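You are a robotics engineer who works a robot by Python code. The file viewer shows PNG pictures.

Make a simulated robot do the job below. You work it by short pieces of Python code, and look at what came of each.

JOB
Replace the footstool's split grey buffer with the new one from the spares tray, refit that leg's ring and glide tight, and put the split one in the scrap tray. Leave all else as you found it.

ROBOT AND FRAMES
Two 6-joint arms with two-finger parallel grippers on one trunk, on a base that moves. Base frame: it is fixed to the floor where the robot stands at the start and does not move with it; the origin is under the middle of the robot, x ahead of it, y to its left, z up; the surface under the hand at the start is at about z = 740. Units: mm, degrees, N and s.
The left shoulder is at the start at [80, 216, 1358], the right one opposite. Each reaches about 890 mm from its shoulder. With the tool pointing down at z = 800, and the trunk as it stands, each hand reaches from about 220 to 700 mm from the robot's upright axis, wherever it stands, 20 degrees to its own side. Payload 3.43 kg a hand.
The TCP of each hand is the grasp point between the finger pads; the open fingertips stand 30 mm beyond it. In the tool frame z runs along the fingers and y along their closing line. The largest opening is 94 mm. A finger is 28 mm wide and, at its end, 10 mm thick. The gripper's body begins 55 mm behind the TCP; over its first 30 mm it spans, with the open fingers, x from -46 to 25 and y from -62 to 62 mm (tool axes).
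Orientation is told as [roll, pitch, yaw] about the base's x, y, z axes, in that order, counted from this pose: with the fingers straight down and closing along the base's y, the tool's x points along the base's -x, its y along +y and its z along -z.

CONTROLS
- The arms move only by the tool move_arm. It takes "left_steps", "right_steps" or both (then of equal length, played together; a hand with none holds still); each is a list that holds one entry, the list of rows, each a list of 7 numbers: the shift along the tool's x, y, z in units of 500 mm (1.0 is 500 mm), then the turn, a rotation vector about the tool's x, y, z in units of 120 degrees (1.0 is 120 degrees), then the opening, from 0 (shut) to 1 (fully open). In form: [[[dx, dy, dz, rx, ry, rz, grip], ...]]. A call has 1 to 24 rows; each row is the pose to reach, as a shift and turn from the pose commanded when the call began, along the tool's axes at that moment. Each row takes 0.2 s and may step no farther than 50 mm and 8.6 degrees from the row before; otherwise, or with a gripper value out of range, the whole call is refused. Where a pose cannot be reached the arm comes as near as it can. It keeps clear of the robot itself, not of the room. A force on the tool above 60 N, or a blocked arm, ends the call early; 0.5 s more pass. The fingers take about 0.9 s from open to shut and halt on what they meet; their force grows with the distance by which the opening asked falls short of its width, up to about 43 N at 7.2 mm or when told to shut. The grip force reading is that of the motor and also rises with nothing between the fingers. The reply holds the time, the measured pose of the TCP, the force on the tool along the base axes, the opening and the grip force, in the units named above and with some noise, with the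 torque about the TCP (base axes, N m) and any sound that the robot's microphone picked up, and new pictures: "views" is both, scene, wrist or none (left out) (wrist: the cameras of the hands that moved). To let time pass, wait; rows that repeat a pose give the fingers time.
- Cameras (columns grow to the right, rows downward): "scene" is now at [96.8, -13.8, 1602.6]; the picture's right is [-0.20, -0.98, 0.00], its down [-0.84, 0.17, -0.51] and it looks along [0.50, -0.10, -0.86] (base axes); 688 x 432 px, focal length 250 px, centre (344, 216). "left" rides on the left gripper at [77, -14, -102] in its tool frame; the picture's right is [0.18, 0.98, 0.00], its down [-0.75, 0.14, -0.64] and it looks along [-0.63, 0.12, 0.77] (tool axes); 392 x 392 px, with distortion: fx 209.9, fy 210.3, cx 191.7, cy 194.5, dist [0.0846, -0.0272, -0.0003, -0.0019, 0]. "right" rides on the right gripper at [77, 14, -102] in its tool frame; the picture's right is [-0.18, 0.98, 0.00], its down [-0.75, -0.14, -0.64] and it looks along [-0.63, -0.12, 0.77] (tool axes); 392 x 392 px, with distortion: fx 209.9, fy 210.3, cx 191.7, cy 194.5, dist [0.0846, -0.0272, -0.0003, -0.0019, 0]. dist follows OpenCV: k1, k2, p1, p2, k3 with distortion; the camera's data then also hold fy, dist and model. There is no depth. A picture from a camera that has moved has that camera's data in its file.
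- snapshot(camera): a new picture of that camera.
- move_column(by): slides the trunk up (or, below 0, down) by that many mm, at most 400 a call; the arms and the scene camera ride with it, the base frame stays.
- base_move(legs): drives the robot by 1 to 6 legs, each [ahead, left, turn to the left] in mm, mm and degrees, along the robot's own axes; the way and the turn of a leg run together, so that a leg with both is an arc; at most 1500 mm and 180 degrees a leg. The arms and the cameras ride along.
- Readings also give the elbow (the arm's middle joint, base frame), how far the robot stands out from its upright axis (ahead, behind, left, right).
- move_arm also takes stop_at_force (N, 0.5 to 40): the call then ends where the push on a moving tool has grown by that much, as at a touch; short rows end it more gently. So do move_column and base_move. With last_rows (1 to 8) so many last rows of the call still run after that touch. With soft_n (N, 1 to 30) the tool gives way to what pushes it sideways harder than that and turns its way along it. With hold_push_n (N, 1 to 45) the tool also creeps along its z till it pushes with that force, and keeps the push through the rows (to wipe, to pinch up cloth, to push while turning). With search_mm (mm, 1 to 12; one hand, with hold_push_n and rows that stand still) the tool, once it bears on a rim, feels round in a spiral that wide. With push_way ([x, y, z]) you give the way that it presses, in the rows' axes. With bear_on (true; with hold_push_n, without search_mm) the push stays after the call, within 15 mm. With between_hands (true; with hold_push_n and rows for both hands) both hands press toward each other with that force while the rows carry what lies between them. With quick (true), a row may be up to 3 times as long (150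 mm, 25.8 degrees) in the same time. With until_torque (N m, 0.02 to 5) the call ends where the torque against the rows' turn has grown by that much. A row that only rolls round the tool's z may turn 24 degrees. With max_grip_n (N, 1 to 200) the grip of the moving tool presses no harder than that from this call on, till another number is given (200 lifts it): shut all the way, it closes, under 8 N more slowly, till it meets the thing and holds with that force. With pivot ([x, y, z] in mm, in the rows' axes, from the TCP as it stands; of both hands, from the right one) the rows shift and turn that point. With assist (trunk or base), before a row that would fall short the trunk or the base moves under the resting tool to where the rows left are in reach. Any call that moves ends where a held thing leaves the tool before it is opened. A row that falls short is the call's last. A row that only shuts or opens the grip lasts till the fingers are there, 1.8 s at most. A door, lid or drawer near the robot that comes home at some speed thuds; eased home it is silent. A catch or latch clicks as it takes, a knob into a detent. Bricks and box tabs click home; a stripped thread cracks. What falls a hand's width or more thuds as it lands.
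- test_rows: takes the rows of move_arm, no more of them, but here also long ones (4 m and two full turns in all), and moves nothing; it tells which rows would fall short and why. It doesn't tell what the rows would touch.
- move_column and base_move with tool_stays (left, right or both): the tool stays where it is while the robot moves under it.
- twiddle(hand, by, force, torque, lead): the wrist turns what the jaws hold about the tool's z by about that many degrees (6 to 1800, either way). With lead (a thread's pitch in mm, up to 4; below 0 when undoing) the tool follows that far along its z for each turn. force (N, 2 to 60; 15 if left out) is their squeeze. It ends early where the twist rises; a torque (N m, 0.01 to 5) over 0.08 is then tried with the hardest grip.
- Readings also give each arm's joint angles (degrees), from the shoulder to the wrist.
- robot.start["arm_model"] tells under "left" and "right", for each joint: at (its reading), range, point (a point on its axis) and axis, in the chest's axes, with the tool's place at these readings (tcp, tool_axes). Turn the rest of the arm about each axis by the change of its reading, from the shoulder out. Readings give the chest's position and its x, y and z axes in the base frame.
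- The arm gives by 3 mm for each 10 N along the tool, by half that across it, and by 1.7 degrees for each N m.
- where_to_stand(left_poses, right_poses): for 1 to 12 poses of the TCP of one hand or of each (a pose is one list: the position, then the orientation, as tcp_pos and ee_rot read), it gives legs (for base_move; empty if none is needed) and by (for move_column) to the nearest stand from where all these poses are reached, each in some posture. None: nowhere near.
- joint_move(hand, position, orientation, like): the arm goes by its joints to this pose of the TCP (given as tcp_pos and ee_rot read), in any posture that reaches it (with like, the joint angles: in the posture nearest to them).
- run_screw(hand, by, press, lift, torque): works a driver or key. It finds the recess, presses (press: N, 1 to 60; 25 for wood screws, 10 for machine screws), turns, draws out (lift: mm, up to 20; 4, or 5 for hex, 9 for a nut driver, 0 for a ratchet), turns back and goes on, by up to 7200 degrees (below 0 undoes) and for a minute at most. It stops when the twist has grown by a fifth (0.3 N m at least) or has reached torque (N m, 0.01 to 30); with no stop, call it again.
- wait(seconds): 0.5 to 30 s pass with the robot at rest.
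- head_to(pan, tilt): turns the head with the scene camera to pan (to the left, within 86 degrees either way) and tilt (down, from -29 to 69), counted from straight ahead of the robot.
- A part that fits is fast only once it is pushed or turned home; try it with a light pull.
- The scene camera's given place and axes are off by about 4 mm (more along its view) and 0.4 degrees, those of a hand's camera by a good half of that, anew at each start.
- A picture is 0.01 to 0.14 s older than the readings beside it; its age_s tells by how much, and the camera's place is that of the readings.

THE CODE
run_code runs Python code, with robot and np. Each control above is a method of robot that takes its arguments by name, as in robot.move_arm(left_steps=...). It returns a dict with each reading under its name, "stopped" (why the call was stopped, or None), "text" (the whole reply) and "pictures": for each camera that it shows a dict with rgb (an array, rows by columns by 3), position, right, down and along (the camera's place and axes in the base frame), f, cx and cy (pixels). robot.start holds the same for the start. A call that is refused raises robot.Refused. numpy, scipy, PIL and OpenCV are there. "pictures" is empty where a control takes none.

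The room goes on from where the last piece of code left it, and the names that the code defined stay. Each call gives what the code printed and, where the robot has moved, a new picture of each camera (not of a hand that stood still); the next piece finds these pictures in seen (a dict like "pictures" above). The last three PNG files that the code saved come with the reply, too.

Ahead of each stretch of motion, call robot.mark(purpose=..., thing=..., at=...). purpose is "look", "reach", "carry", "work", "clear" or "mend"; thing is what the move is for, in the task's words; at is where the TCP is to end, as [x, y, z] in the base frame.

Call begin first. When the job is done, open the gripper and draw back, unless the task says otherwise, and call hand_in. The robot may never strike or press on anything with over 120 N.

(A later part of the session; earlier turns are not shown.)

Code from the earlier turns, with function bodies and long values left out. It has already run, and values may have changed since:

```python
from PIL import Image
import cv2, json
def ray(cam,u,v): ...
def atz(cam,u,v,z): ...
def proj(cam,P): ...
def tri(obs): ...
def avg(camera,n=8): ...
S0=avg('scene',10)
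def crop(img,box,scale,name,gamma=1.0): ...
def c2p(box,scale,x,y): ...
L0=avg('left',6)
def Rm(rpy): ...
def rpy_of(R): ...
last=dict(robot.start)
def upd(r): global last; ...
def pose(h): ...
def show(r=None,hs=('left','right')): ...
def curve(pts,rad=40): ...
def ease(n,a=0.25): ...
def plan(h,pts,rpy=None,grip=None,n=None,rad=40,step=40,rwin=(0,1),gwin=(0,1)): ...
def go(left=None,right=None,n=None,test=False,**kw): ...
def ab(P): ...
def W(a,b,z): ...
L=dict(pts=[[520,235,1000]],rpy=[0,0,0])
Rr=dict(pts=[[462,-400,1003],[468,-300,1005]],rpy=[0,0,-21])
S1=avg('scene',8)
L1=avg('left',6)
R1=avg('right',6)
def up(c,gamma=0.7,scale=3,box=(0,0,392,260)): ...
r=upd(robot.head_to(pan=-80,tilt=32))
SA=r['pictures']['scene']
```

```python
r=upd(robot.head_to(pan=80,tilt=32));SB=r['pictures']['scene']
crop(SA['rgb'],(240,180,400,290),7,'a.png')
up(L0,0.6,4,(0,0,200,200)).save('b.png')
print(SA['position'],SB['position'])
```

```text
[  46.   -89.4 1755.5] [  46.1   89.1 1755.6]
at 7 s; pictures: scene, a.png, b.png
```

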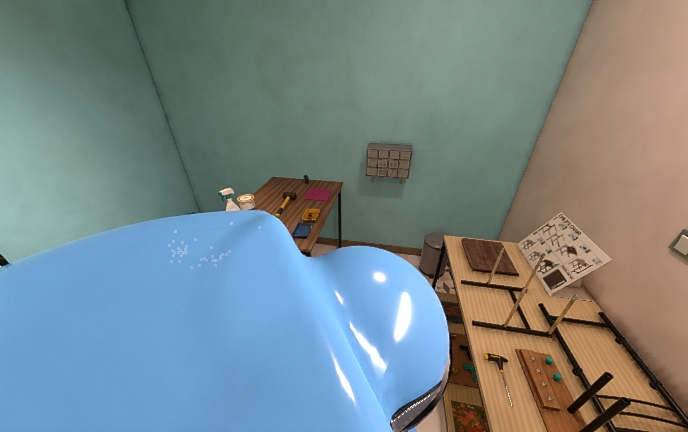

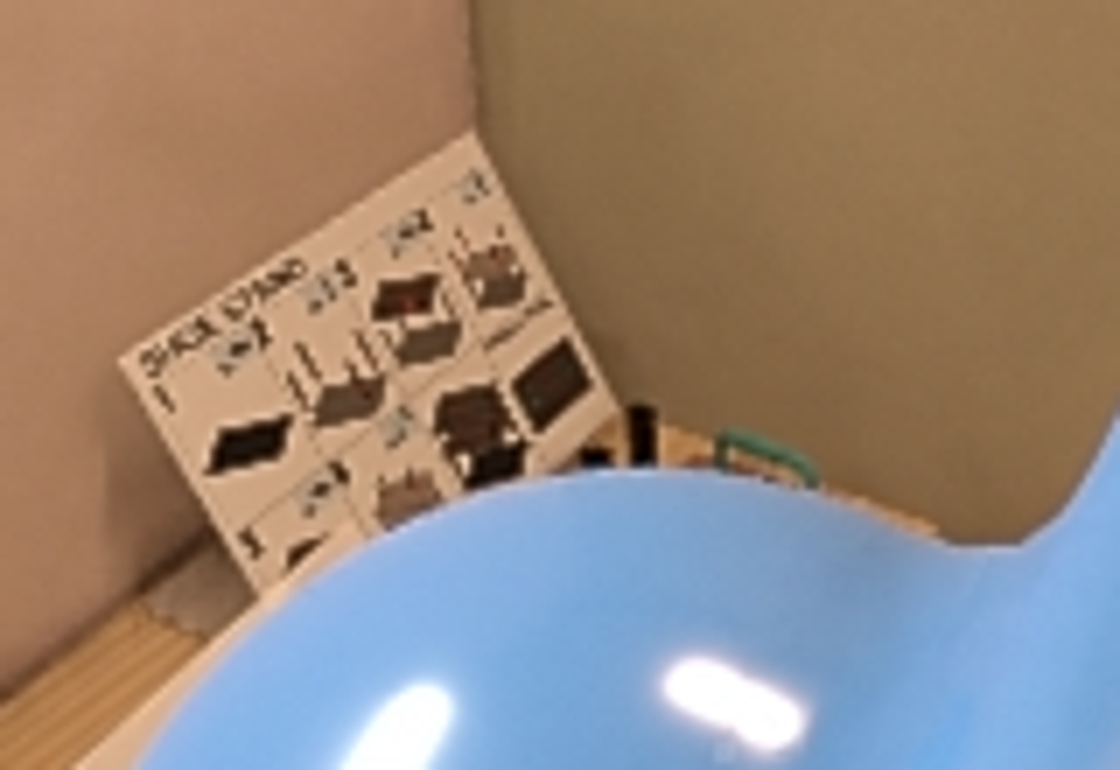

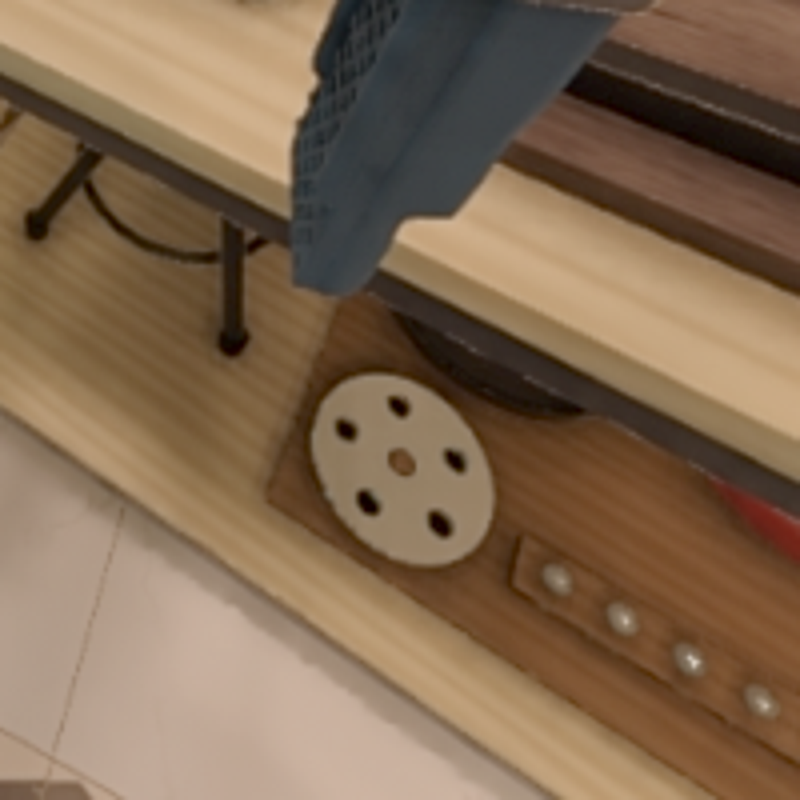

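```python
SB=avg('scene',10)
crop(SB['rgb'],(205,160,365,270),8,'a.png',0.8)
crop(SB['rgb'],(400,200,688,432),4,'b.png',0.8)
for n,(u,v) in dict(blue=(302,230),yellow=(311,215),mag=(318,194),corner=(342,183),edge=(308,252)).items(): print(n,atz(SB,u,v,745).round(),ab(atz(SB,u,v,745)))
```

```text
blue [   5. 1551.  745.] [-556. 1448.  745.]
yellow [  80. 1741.  745.] [-555. 1652.  745.]
mag [ 164. 2086.  745.] [-601. 2004.  745.]
corner [ 413. 2280.  745.] [-439. 2275.  745.]
edge [  34. 1306.  745.] [-441. 1230.  745.]
at 7 s; pictures: a.png, b.png
```

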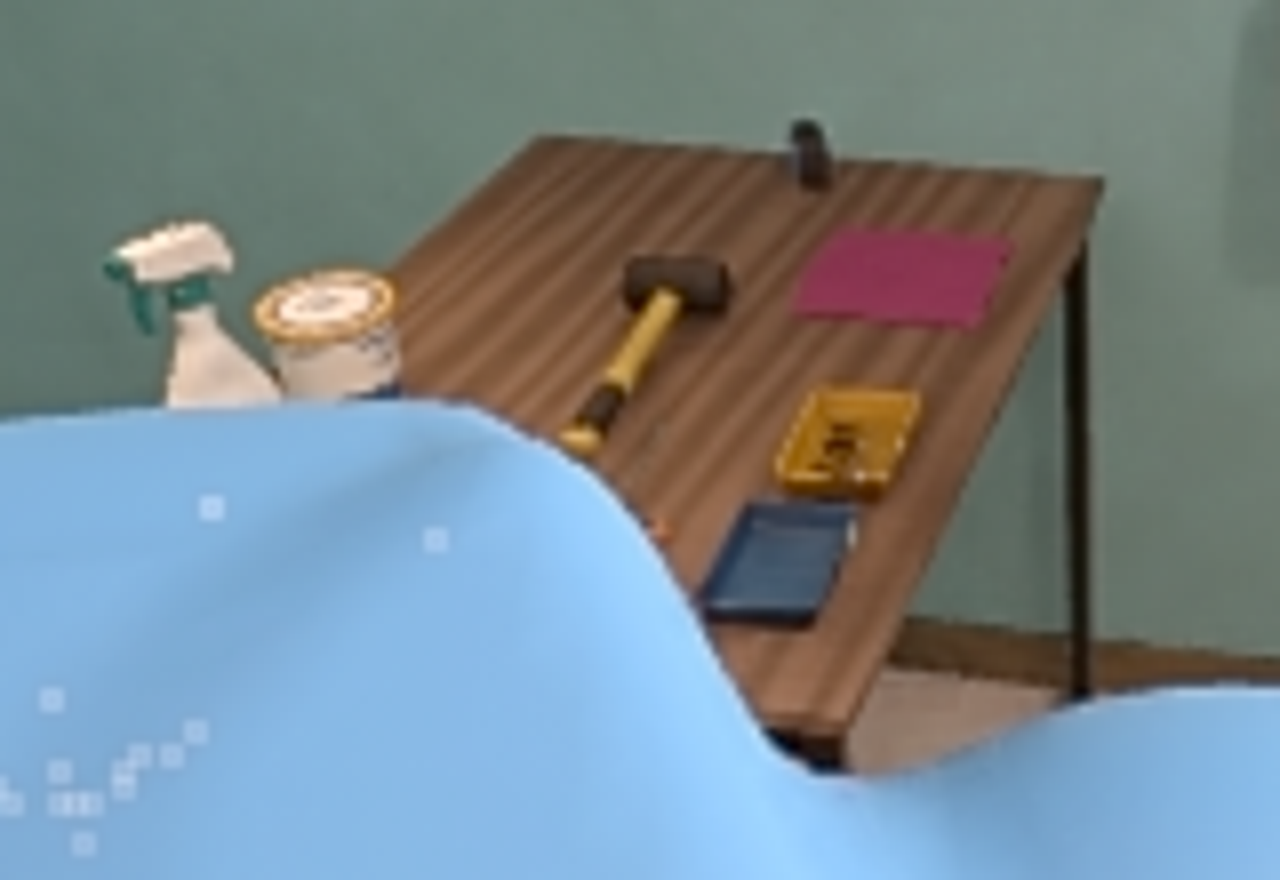

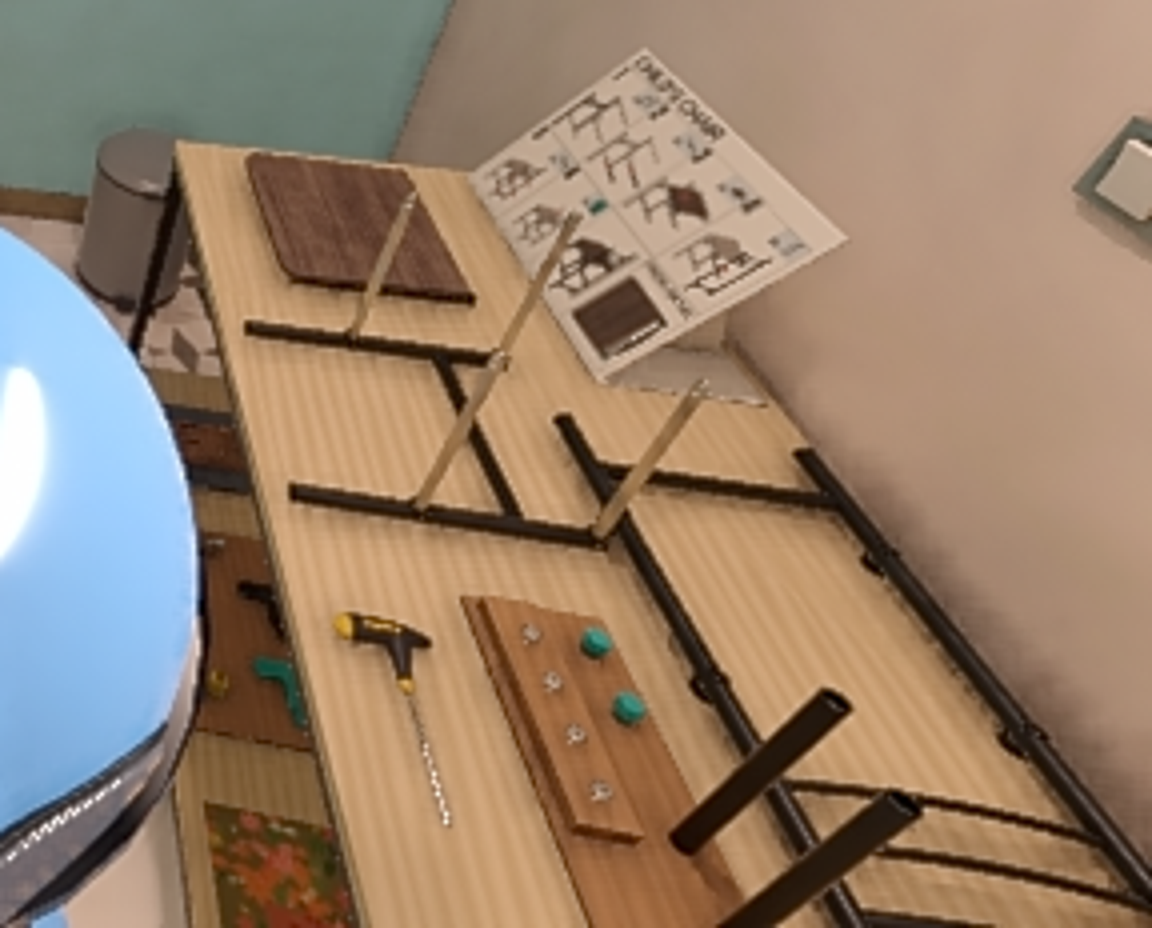

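```python
robot.mark(purpose='reach',thing='glide of the leg with the split buffer',at=[470,-305,1000])
upd(robot.head_to(pan=-12,tilt=60))
L=dict(pts=[[480,190,1015]],rpy=[0,0,0])
Rr=dict(pts=[[464,-400,1000],[472,-308,1000]],rpy=[0,0,-21])
print(go(L,Rr,test=True))
go(L,Rr)
R2=avg('right',6)
up(R2).save('a.png')
```

```text
every row is in reach
t 10.4 stopped None chest z 1471.2
left [480.4, 191.4, 1015.3] [-0.1, 0.0, 0.1] F [-1.0, -0.2, 0.4] T [0.01, 0.0, 0.05] w 94.1 gf 0.2 q [-3.5, 9.5, 0.0, 105.3, 0.1, -114.8, 3.5]
right [471.8, -307.7, 999.7] [-0.3, -0.2, -21.1] F [-0.1, -0.2, 0.2] T [-0.01, 0.02, 0.01] w 93.9 gf 0.0 q [13.1, 8.9, 0.0, 103.1, -0.3, -112.0, 7.9]
at 10 s; pictures: scene, right, left, a.png
```

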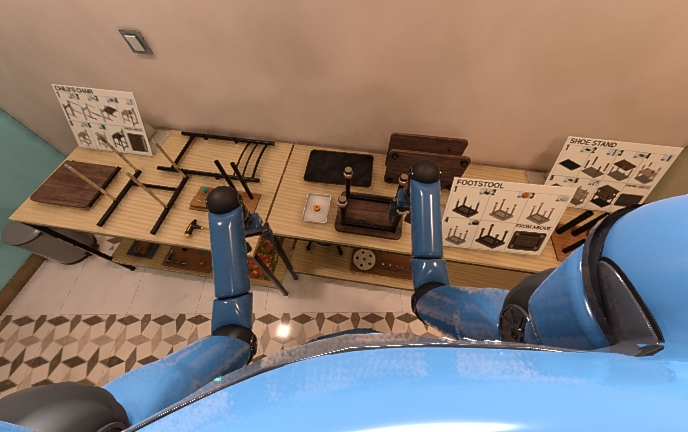

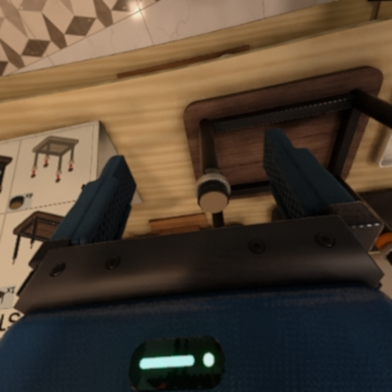

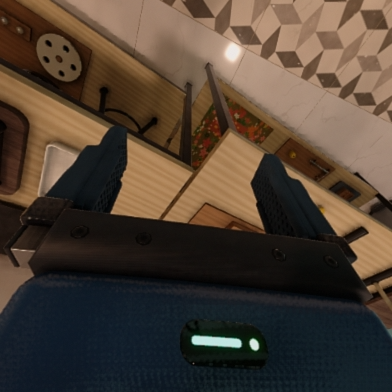

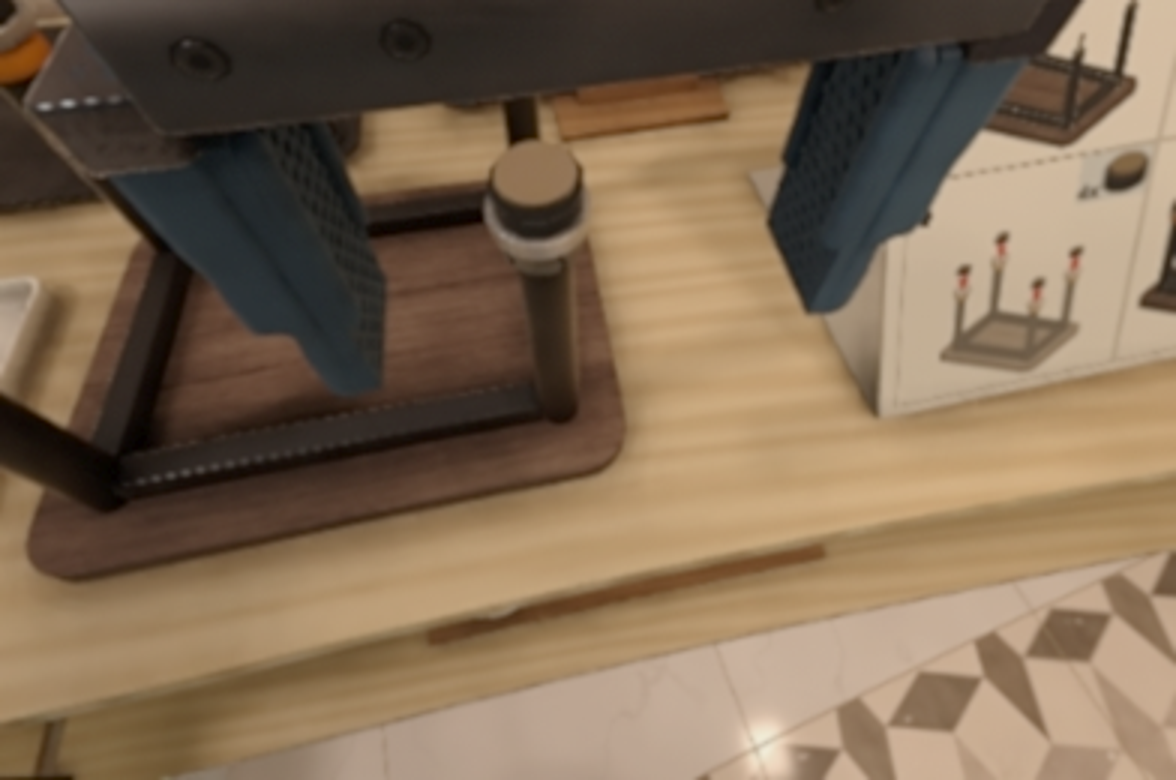

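```python
S2=avg('scene',10);R2=avg('right',12)
crop(R2['rgb'],(185,155,245,225),14,'a.png',0.6)
crop(S2['rgb'],(295,155,415,245),9,'b.png',0.8)
crop(R1['rgb'],(315,155,375,215),14,'c.png',0.6)
```

```text
at 10 s; pictures: a.png, b.png, c.png
```

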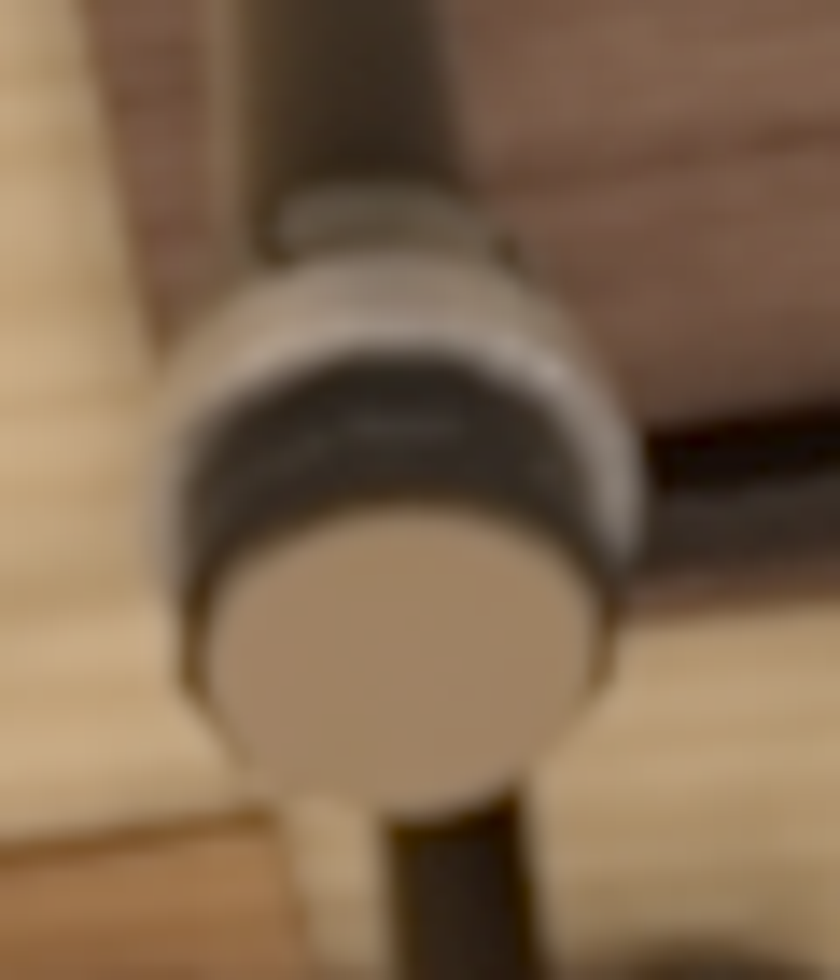

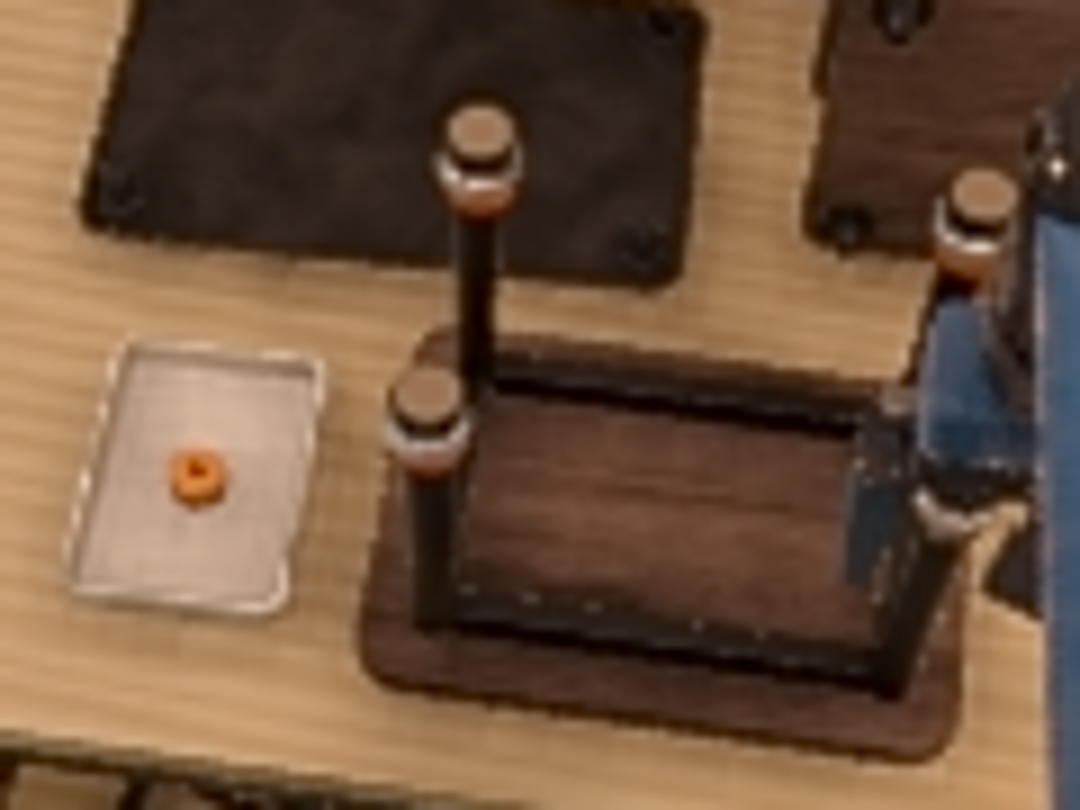

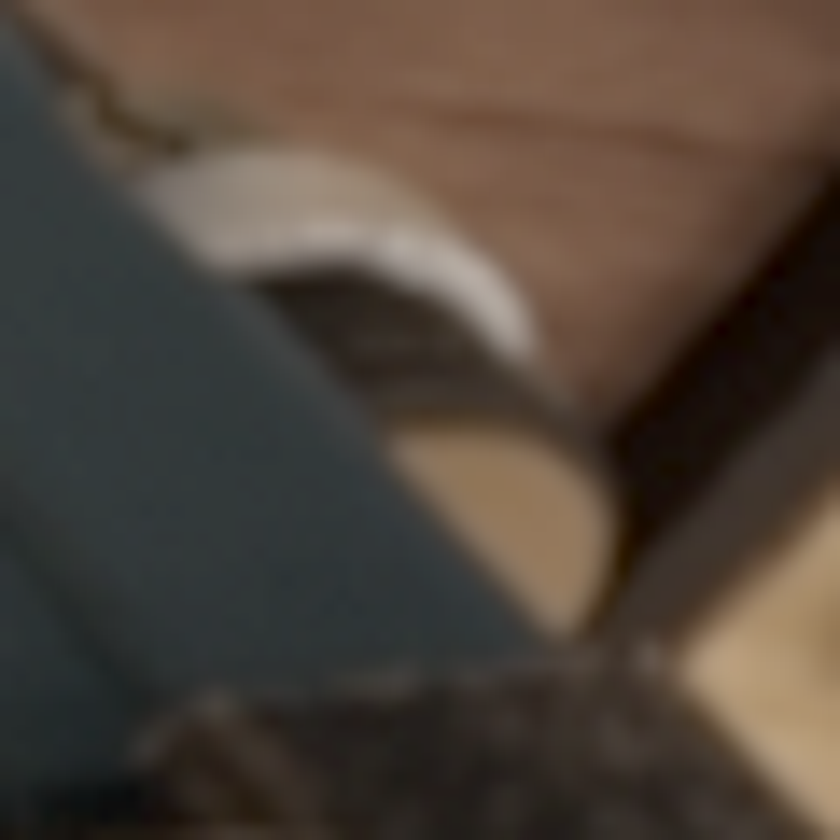

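```python
from scipy.optimize import least_squares
def fitcirc(obs,x0,fix={}):
    names=['x','y','z','r'];free=[i for i in range(4) if names[i] not in fix]
    rays=[ray(c,u,v) for c,pts in obs for u,v in pts]
    O=np.array([a for a,b in rays]);D=np.array([b for a,b in rays])
    def full(p):
        q=np.array(x0,float);q[free]=p
        for k,v in fix.items(): q[names.index(k)]=v
        return q
    def res(p):
        q=full(p);P=O+D*((q[2]-O[:,2])/D[:,2])[:,None]
        return np.linalg.norm(P[:,:2]-q[:2],axis=1)-q[3]
    s=least_squares(res,np.array(x0,float)[free]);return full(s.x).round(2),np.round(np.sqrt(np.mean(s.fun**2)),2)
def cp(box,sc,pts): return [c2p(box,sc,x,y) for x,y in pts]
felt2=cp((185,155),14,[(205,660),(240,572),(320,520),(410,503),(500,525),(570,585),(595,660),(570,735),(500,795),(410,818),(240,750)])
felt1=cp((315,155),14,[(400,430),(470,422),(540,440),(595,485),(617,545),(605,600),(585,635)])
print(fitcirc([(R2,felt2),(R1,felt1)],[521,-320,953,14]))
def overlay(cam,circs,box,sc,name,gamma=0.6,pts=()):
    x0,y0,x1,y1=box
    a=(255*(cam['rgb'][y0:y1,x0:x1]/255.)**gamma).astype(np.uint8)
    im=np.array(Image.fromarray(a).resize(((x1-x0)*sc,(y1-y0)*sc),Image.BICUBIC))
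    cols=[(0,255,0),(255,0,0),(0,200,255),(255,255,0),(255,0,255),(255,255,255)]
    for i,(x,y,z,r) in enumerate(circs):
        t=np.linspace(0,2*np.pi,48,endpoint=False);P=np.stack([x+r*np.cos(t),y+r*np.sin(t),z+0*t],1)
        for u,v in proj(cam,P): cv2.circle(im,(int((u-x0+.5)*sc),int((v-y0+.5)*sc)),2,cols[i%6],-1)
    for P in pts:
        u,v=proj(cam,P)[0];cv2.drawMarker(im,(int((u-x0+.5)*sc),int((v-y0+.5)*sc)),(0,255,0),cv2.MARKER_CROSS,14,1)
    if name: Image.fromarray(im).save(name)
    return im
c,_=fitcirc([(R2,felt2),(R1,felt1)],[521,-320,953,14])
x,y=c[:2]
print('glide bottom',fitcirc([(R2,cp((185,155),14,[(180,500),(220,420),(300,365),(390,348),(480,365),(560,425),(595,500)]))],[x,y,935,15],fix=dict(x=x,y=y)))
print('ring bottom',fitcirc([(R2,cp((185,155),14,[(160,410),(215,315),(300,262),(390,248),(480,265),(570,330),(630,430)]))],[x,y,925,18],fix=dict(x=x,y=y)))
print('ring top',fitcirc([(R2,cp((185,155),14,[(150,520),(230,378),(390,315),(550,365),(647,500)]))],[x,y,935,18],fix=dict(x=x,y=y)))
print('buffer bottom',fitcirc([(R2,cp((185,155),14,[(285,210),(380,183),(480,215)]))],[x,y,905,15],fix=dict(x=x,y=y,r=15)))
print('new buffer',tri([(S2,*c2p((295,155),9,197,470)),(L1,392-1-((718.5)/3-.5),260-1-(181.5/3-.5)),(S0,*c2p((260,160),10,556,346))]))
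```

```text
(array([ 530.2 , -320.74,  950.24,   14.08]), np.float64(0.5))
glide bottom (array([ 530.2 , -320.74,  934.08,   15.09]), np.float64(0.21))
ring bottom (array([ 530.2 , -320.74,  926.47,   17.96]), np.float64(0.69))
ring top (array([ 530.2 , -320.74,  935.03,   18.07]), np.float64(0.74))
buffer bottom (array([ 530.2 , -320.74,  913.4 ,   15.  ]), np.float64(0.32))
new buffer (array([713.44995188, -17.58794952, 754.75776419]), [array([ 0.1, -0. ]), array([0., 0.]), array([-0.1,  0. ])])
at 10 s; pictures: none, as the robot has not moved
```

```python
r=upd(robot.base_move(legs=[[147,-100,-21.3]],tool_stays='right'));show(r);print(r['text'])
```

```text
t 14.8 stopped None chest z 1472.2
left [641.0, -121.0, 1015.0] [0.1, -0.1, -21.4] F [0.0, -0.7, -0.1] T [-0.04, 0.01, -0.01] w 94.1 gf 0.1 q [-3.5, 9.6, 0.0, 105.3, 0.0, -114.9, 3.5]
right [470.3, -307.5, 999.0] [-0.1, -0.2, -21.4] F [-1.0, 0.2, -0.1] T [-0.03, 0.0, -0.04] w 93.9 gf 0.1 q [-29.1, 1.6, 0.0, 112.1, -0.3, -113.6, 29.0]
clock: 14.8
left_tcp_pos: [641.0, -121.0, 1015.0]
left_ee_rot: [0.1, -0.1, -21.4]
left_ft_force: [0.0, -0.7, -0.1]
left_torque: [-0.04, 0.01, -0.01]
left_width: 94.1
left_gripper_force: 0.1
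left_joint angles: [-3.5, 9.6, 0.0, 105.3, 0.0, -114.9, 3.5]
left_elbow: [364.5, 7.2, 1119.7]
right_tcp_pos: [470.3, -307.5, 999.0]
right_ee_rot: [-0.1, -0.2, -21.4]
right_ft_force: [-1.0, 0.2, -0.1]
right_torque: [-0.03, 0.0, -0.04]
right_width: 93.9
right_gripper_force: 0.1
right_joint angles: [-29.1, 1.6, 0.0, 112.1, -0.3, -113.6, 29.0]
right_elbow: [165.9, -347.4, 1110.6]
trunk travel left (down, up): [-803.0, 37.0]
robot x, y, heading: [125.1, -121.9, -21.2]
stands out: [525.0, 368.0, 355.0, 370.0]
chest position: [125.3, -124.3, 1472.2]
chest axes: [[0.9311, -0.3646, 0.0001], [0.3646, 0.9311, -0.0002], [0.0, 0.0003, 1.0]]
head pan, tilt: [-12.0, 59.9]
at 15 s; pictures: scene, left
```

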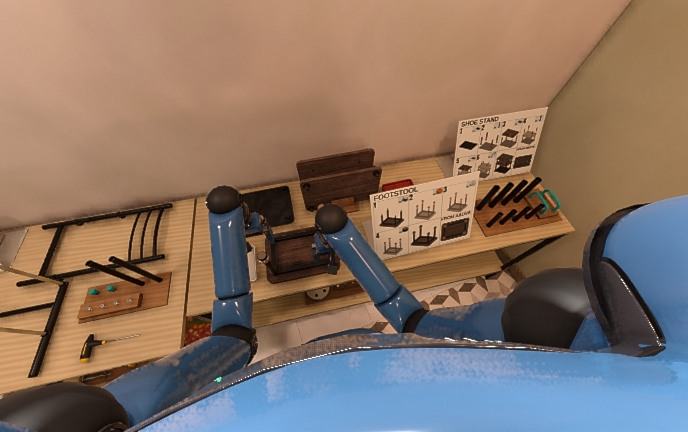

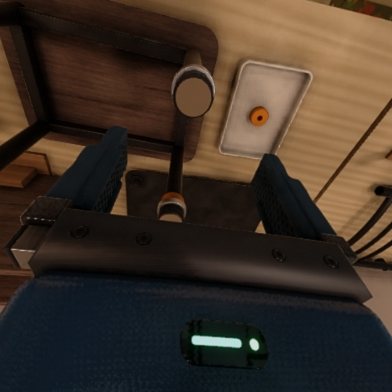

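```python
S3=avg('scene',12);L3=avg('left',8);R3=avg('right',10)
crop(S3['rgb'],(350,150,450,220),12,'a.png',0.7)
crop(S3['rgb'],(440,100,600,250),7,'b.png',0.8)
crop(L3['rgb'],(160,40,330,240),6,'c.png',0.7)
for n,(u,v) in dict(l=(383,184),r=(411,179)).items(): print(n,atz(S3,u,v,760).round(),ab(atz(S3,u,v,760)))
print(ab(atz(S3,370,195,1000)),ab(atz(S3,477,172,1000)),ab(atz(S3,470,239,742)),ab(atz(S3,440,157,742)))
```

```text
l [ 716. -730.  760.] [ 932. -422.  760.]
r [ 666. -862.  760.] [ 932. -563.  760.]
[ 726. -279. 1000.] [ 742. -693. 1000.] [ 584. -708.  742.] [1051. -770.  742.]
at 15 s; pictures: a.png, b.png, c.png
```

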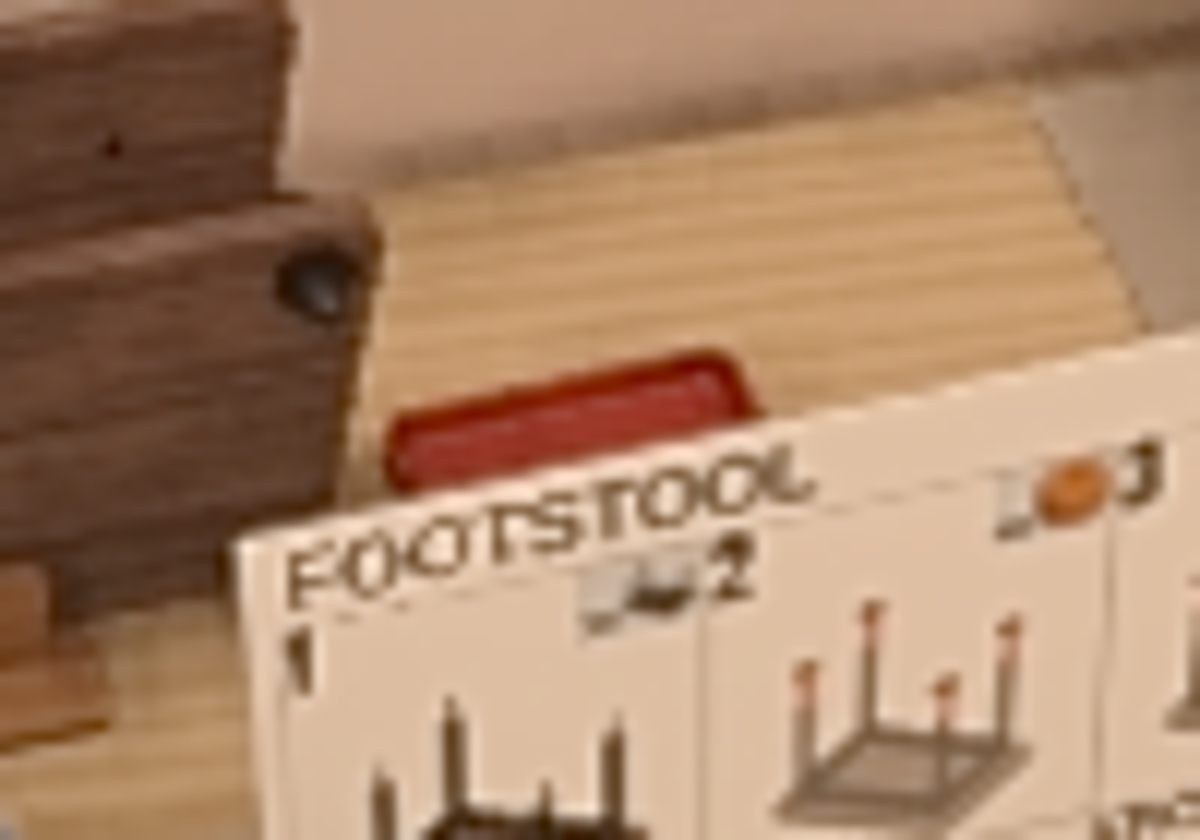

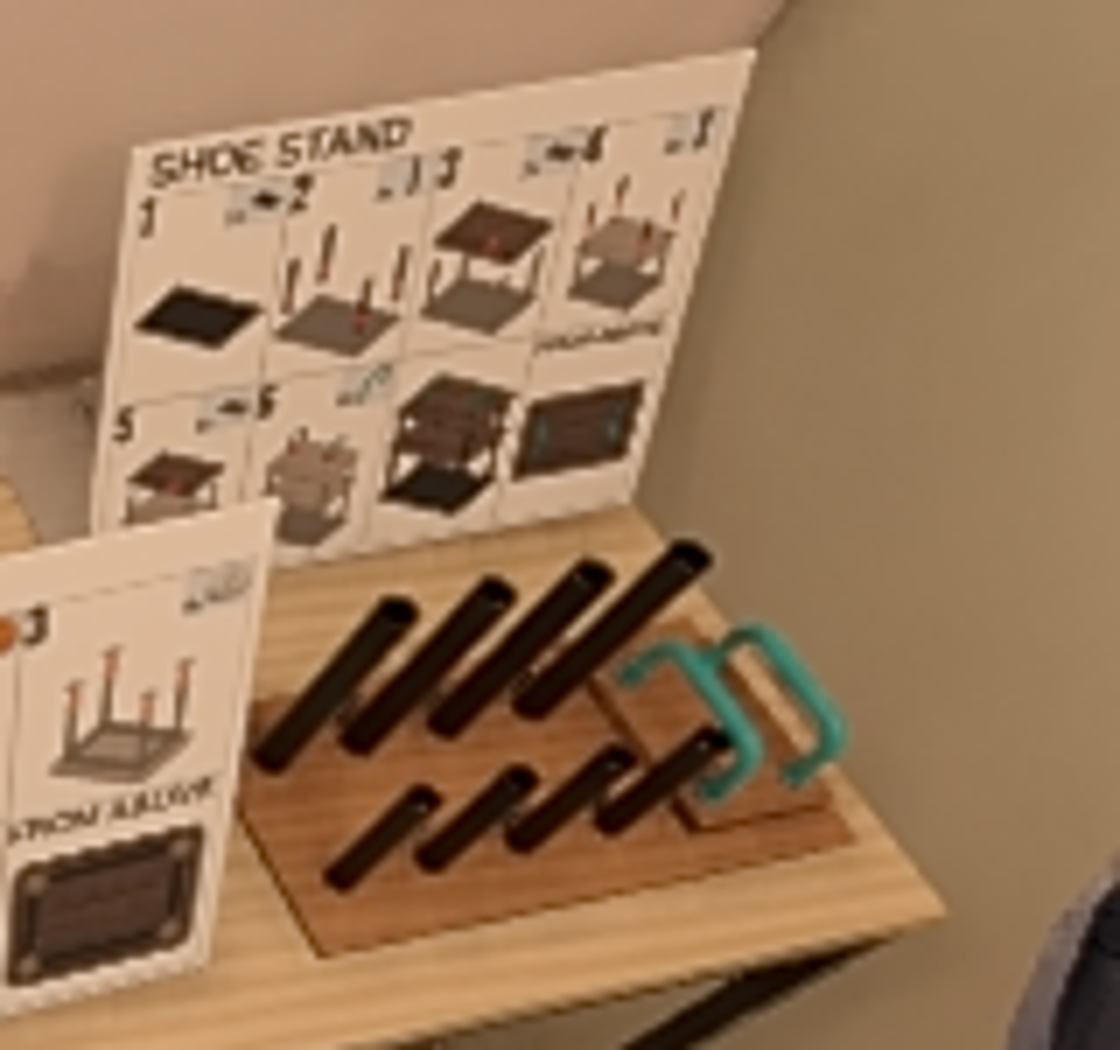

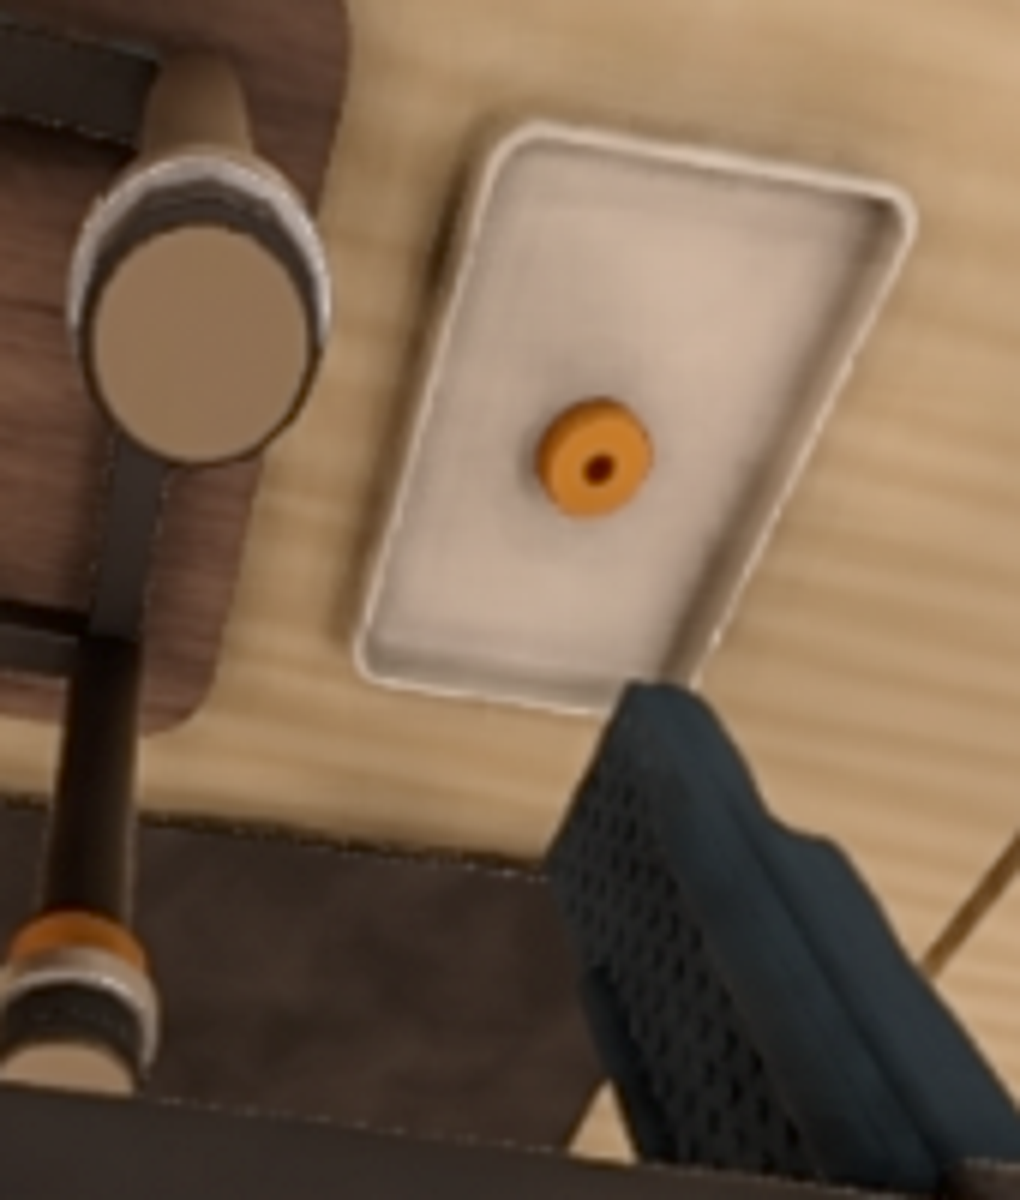

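```python
robot.mark(purpose='reach',thing='glide',at=[530,-321,967])
go(right=dict(pts=[[522,-319,998],[530,-321,990]],rpy=[0,0,-21.2],grip=0.52),n=5)
R4=avg('right',10)
P,Rt=pose('right');w=last['right_width']/2
tips=[P+Rt@np.array([sx*14,sy*w,30]) for sx in(-1,1) for sy in(-1,1)]
overlay(R4,[(530.2,-320.7,950.2,14.08),(530.2,-320.7,934,18)],(140,80,290,230),7,'a.png',pts=tips)
overlay(R3,[(530.2,-320.7,950.2,14.08),(530.2,-320.7,934,18)],(185,155,245,225),14,'b.png')
```

```text
t 16.2 stopped None chest z 1472.2
right [529.9, -322.2, 991.2] [-0.1, 0.0, -21.4] F [0.2, 0.0, 0.0] T [0.01, 0.0, 0.04] w 48.9 gf 0.1 q [-26.0, 10.1, 0.0, 100.0, -0.1, -110.2, 25.9]
at 16 s; pictures: scene, right, a.png, b.png
```

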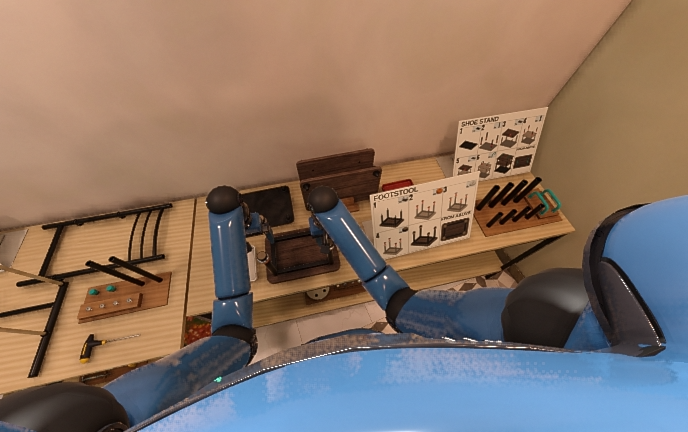

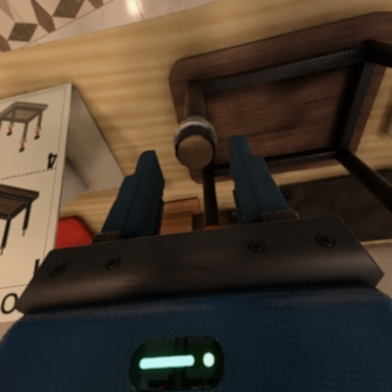

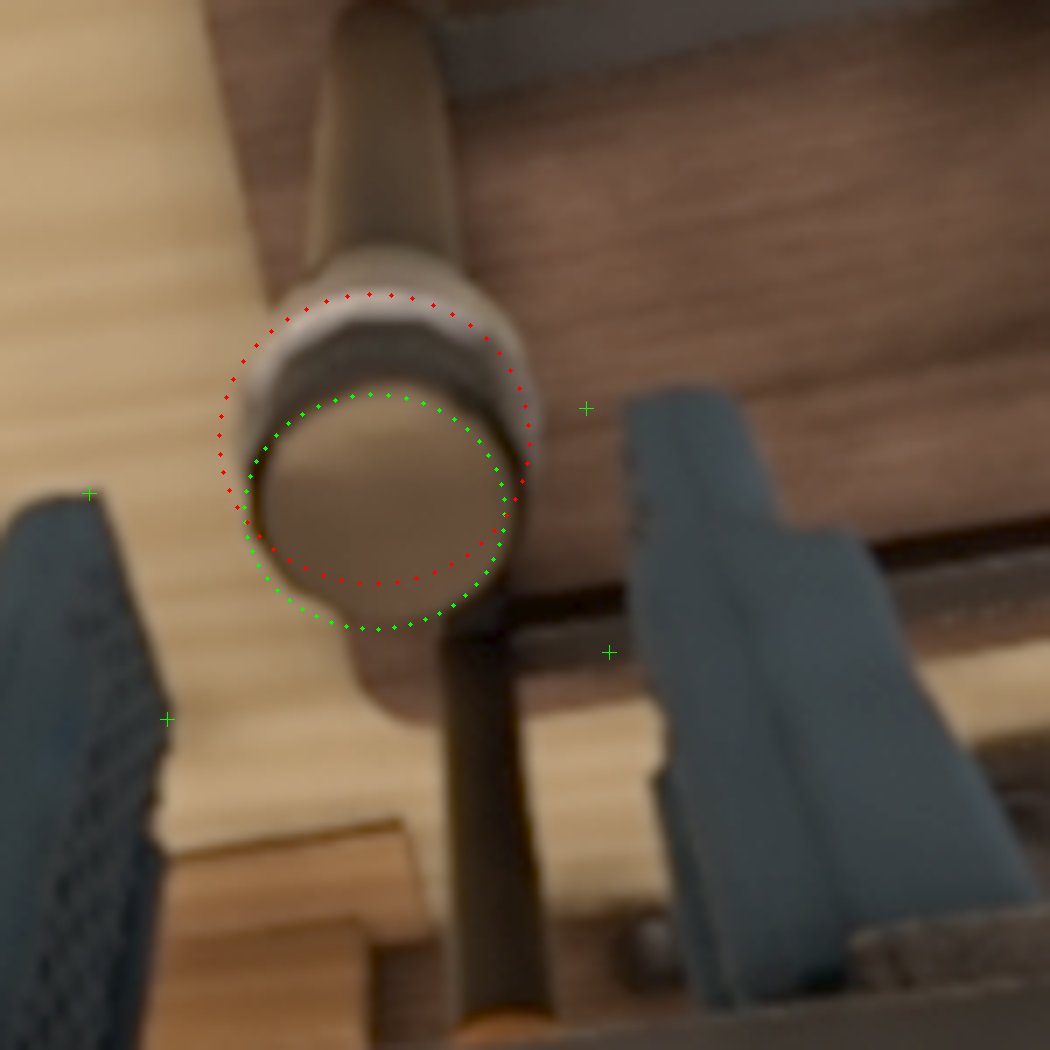

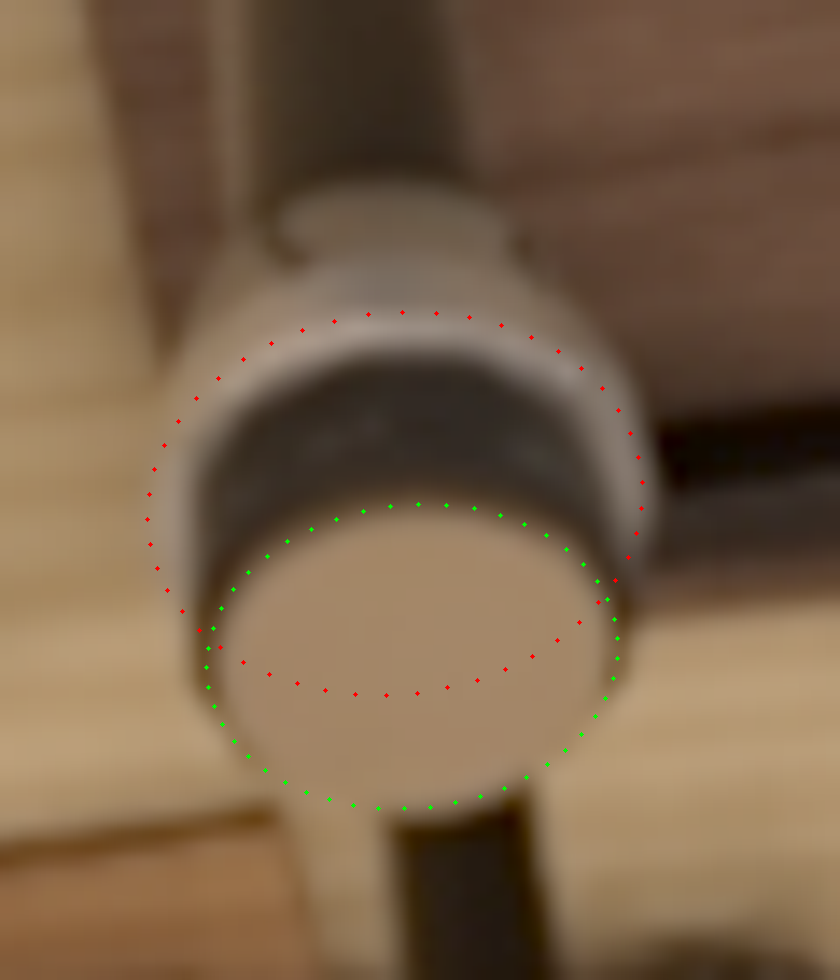

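```python
def avg(camera,n=8):
    cs=[robot.snapshot(camera=camera) for i in range(n)]
    ps=[r['pictures'][camera] for r in cs]
    c=dict(ps[-1]);c['rgb']=np.clip(np.mean([p['rgb'].astype(float) for p in ps],0),0,255).astype(np.uint8)
    for k in('position','right','down','along'): c[k]=np.mean([p[k] for p in ps],0)
    c['name']=camera
    return c
print(robot.snapshot(camera='right').keys())
print([robot.snapshot(camera='right')['pictures']['right']['position'] for i in range(4)])
def tile(items,name):
    ims=[]
    for cam,box,sc in items:
        x0,y0,x1,y1=box;a=(255*(cam['rgb'][y0:y1,x0:x1]/255.)**0.55).astype(np.uint8)
        ims.append(np.array(Image.fromarray(a).resize(((x1-x0)*sc,(y1-y0)*sc),Image.BICUBIC)))
    Image.fromarray(np.hstack(ims)).save(name)
tile([(R2,(100,145,150,215),10),(R2,(250,115,300,185),10)],'a.png')
tile([(R4,(125,140,175,210),10),(R4,(215,125,265,195),10)],'b.png')
tile([(L3,(90,115,140,185),10),(L3,(240,145,290,215),10)],'c.png')
```

```text
dict_keys(['stopped', 'text', 'taken', 'pictures'])
[array([ 463.1, -279.5, 1092.6]), array([ 463.1, -279.5, 1092.6]), array([ 463.1, -279.5, 1092.6]), array([ 463.1, -279.5, 1092.6])]
at 16 s; pictures: a.png, b.png, c.png
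```

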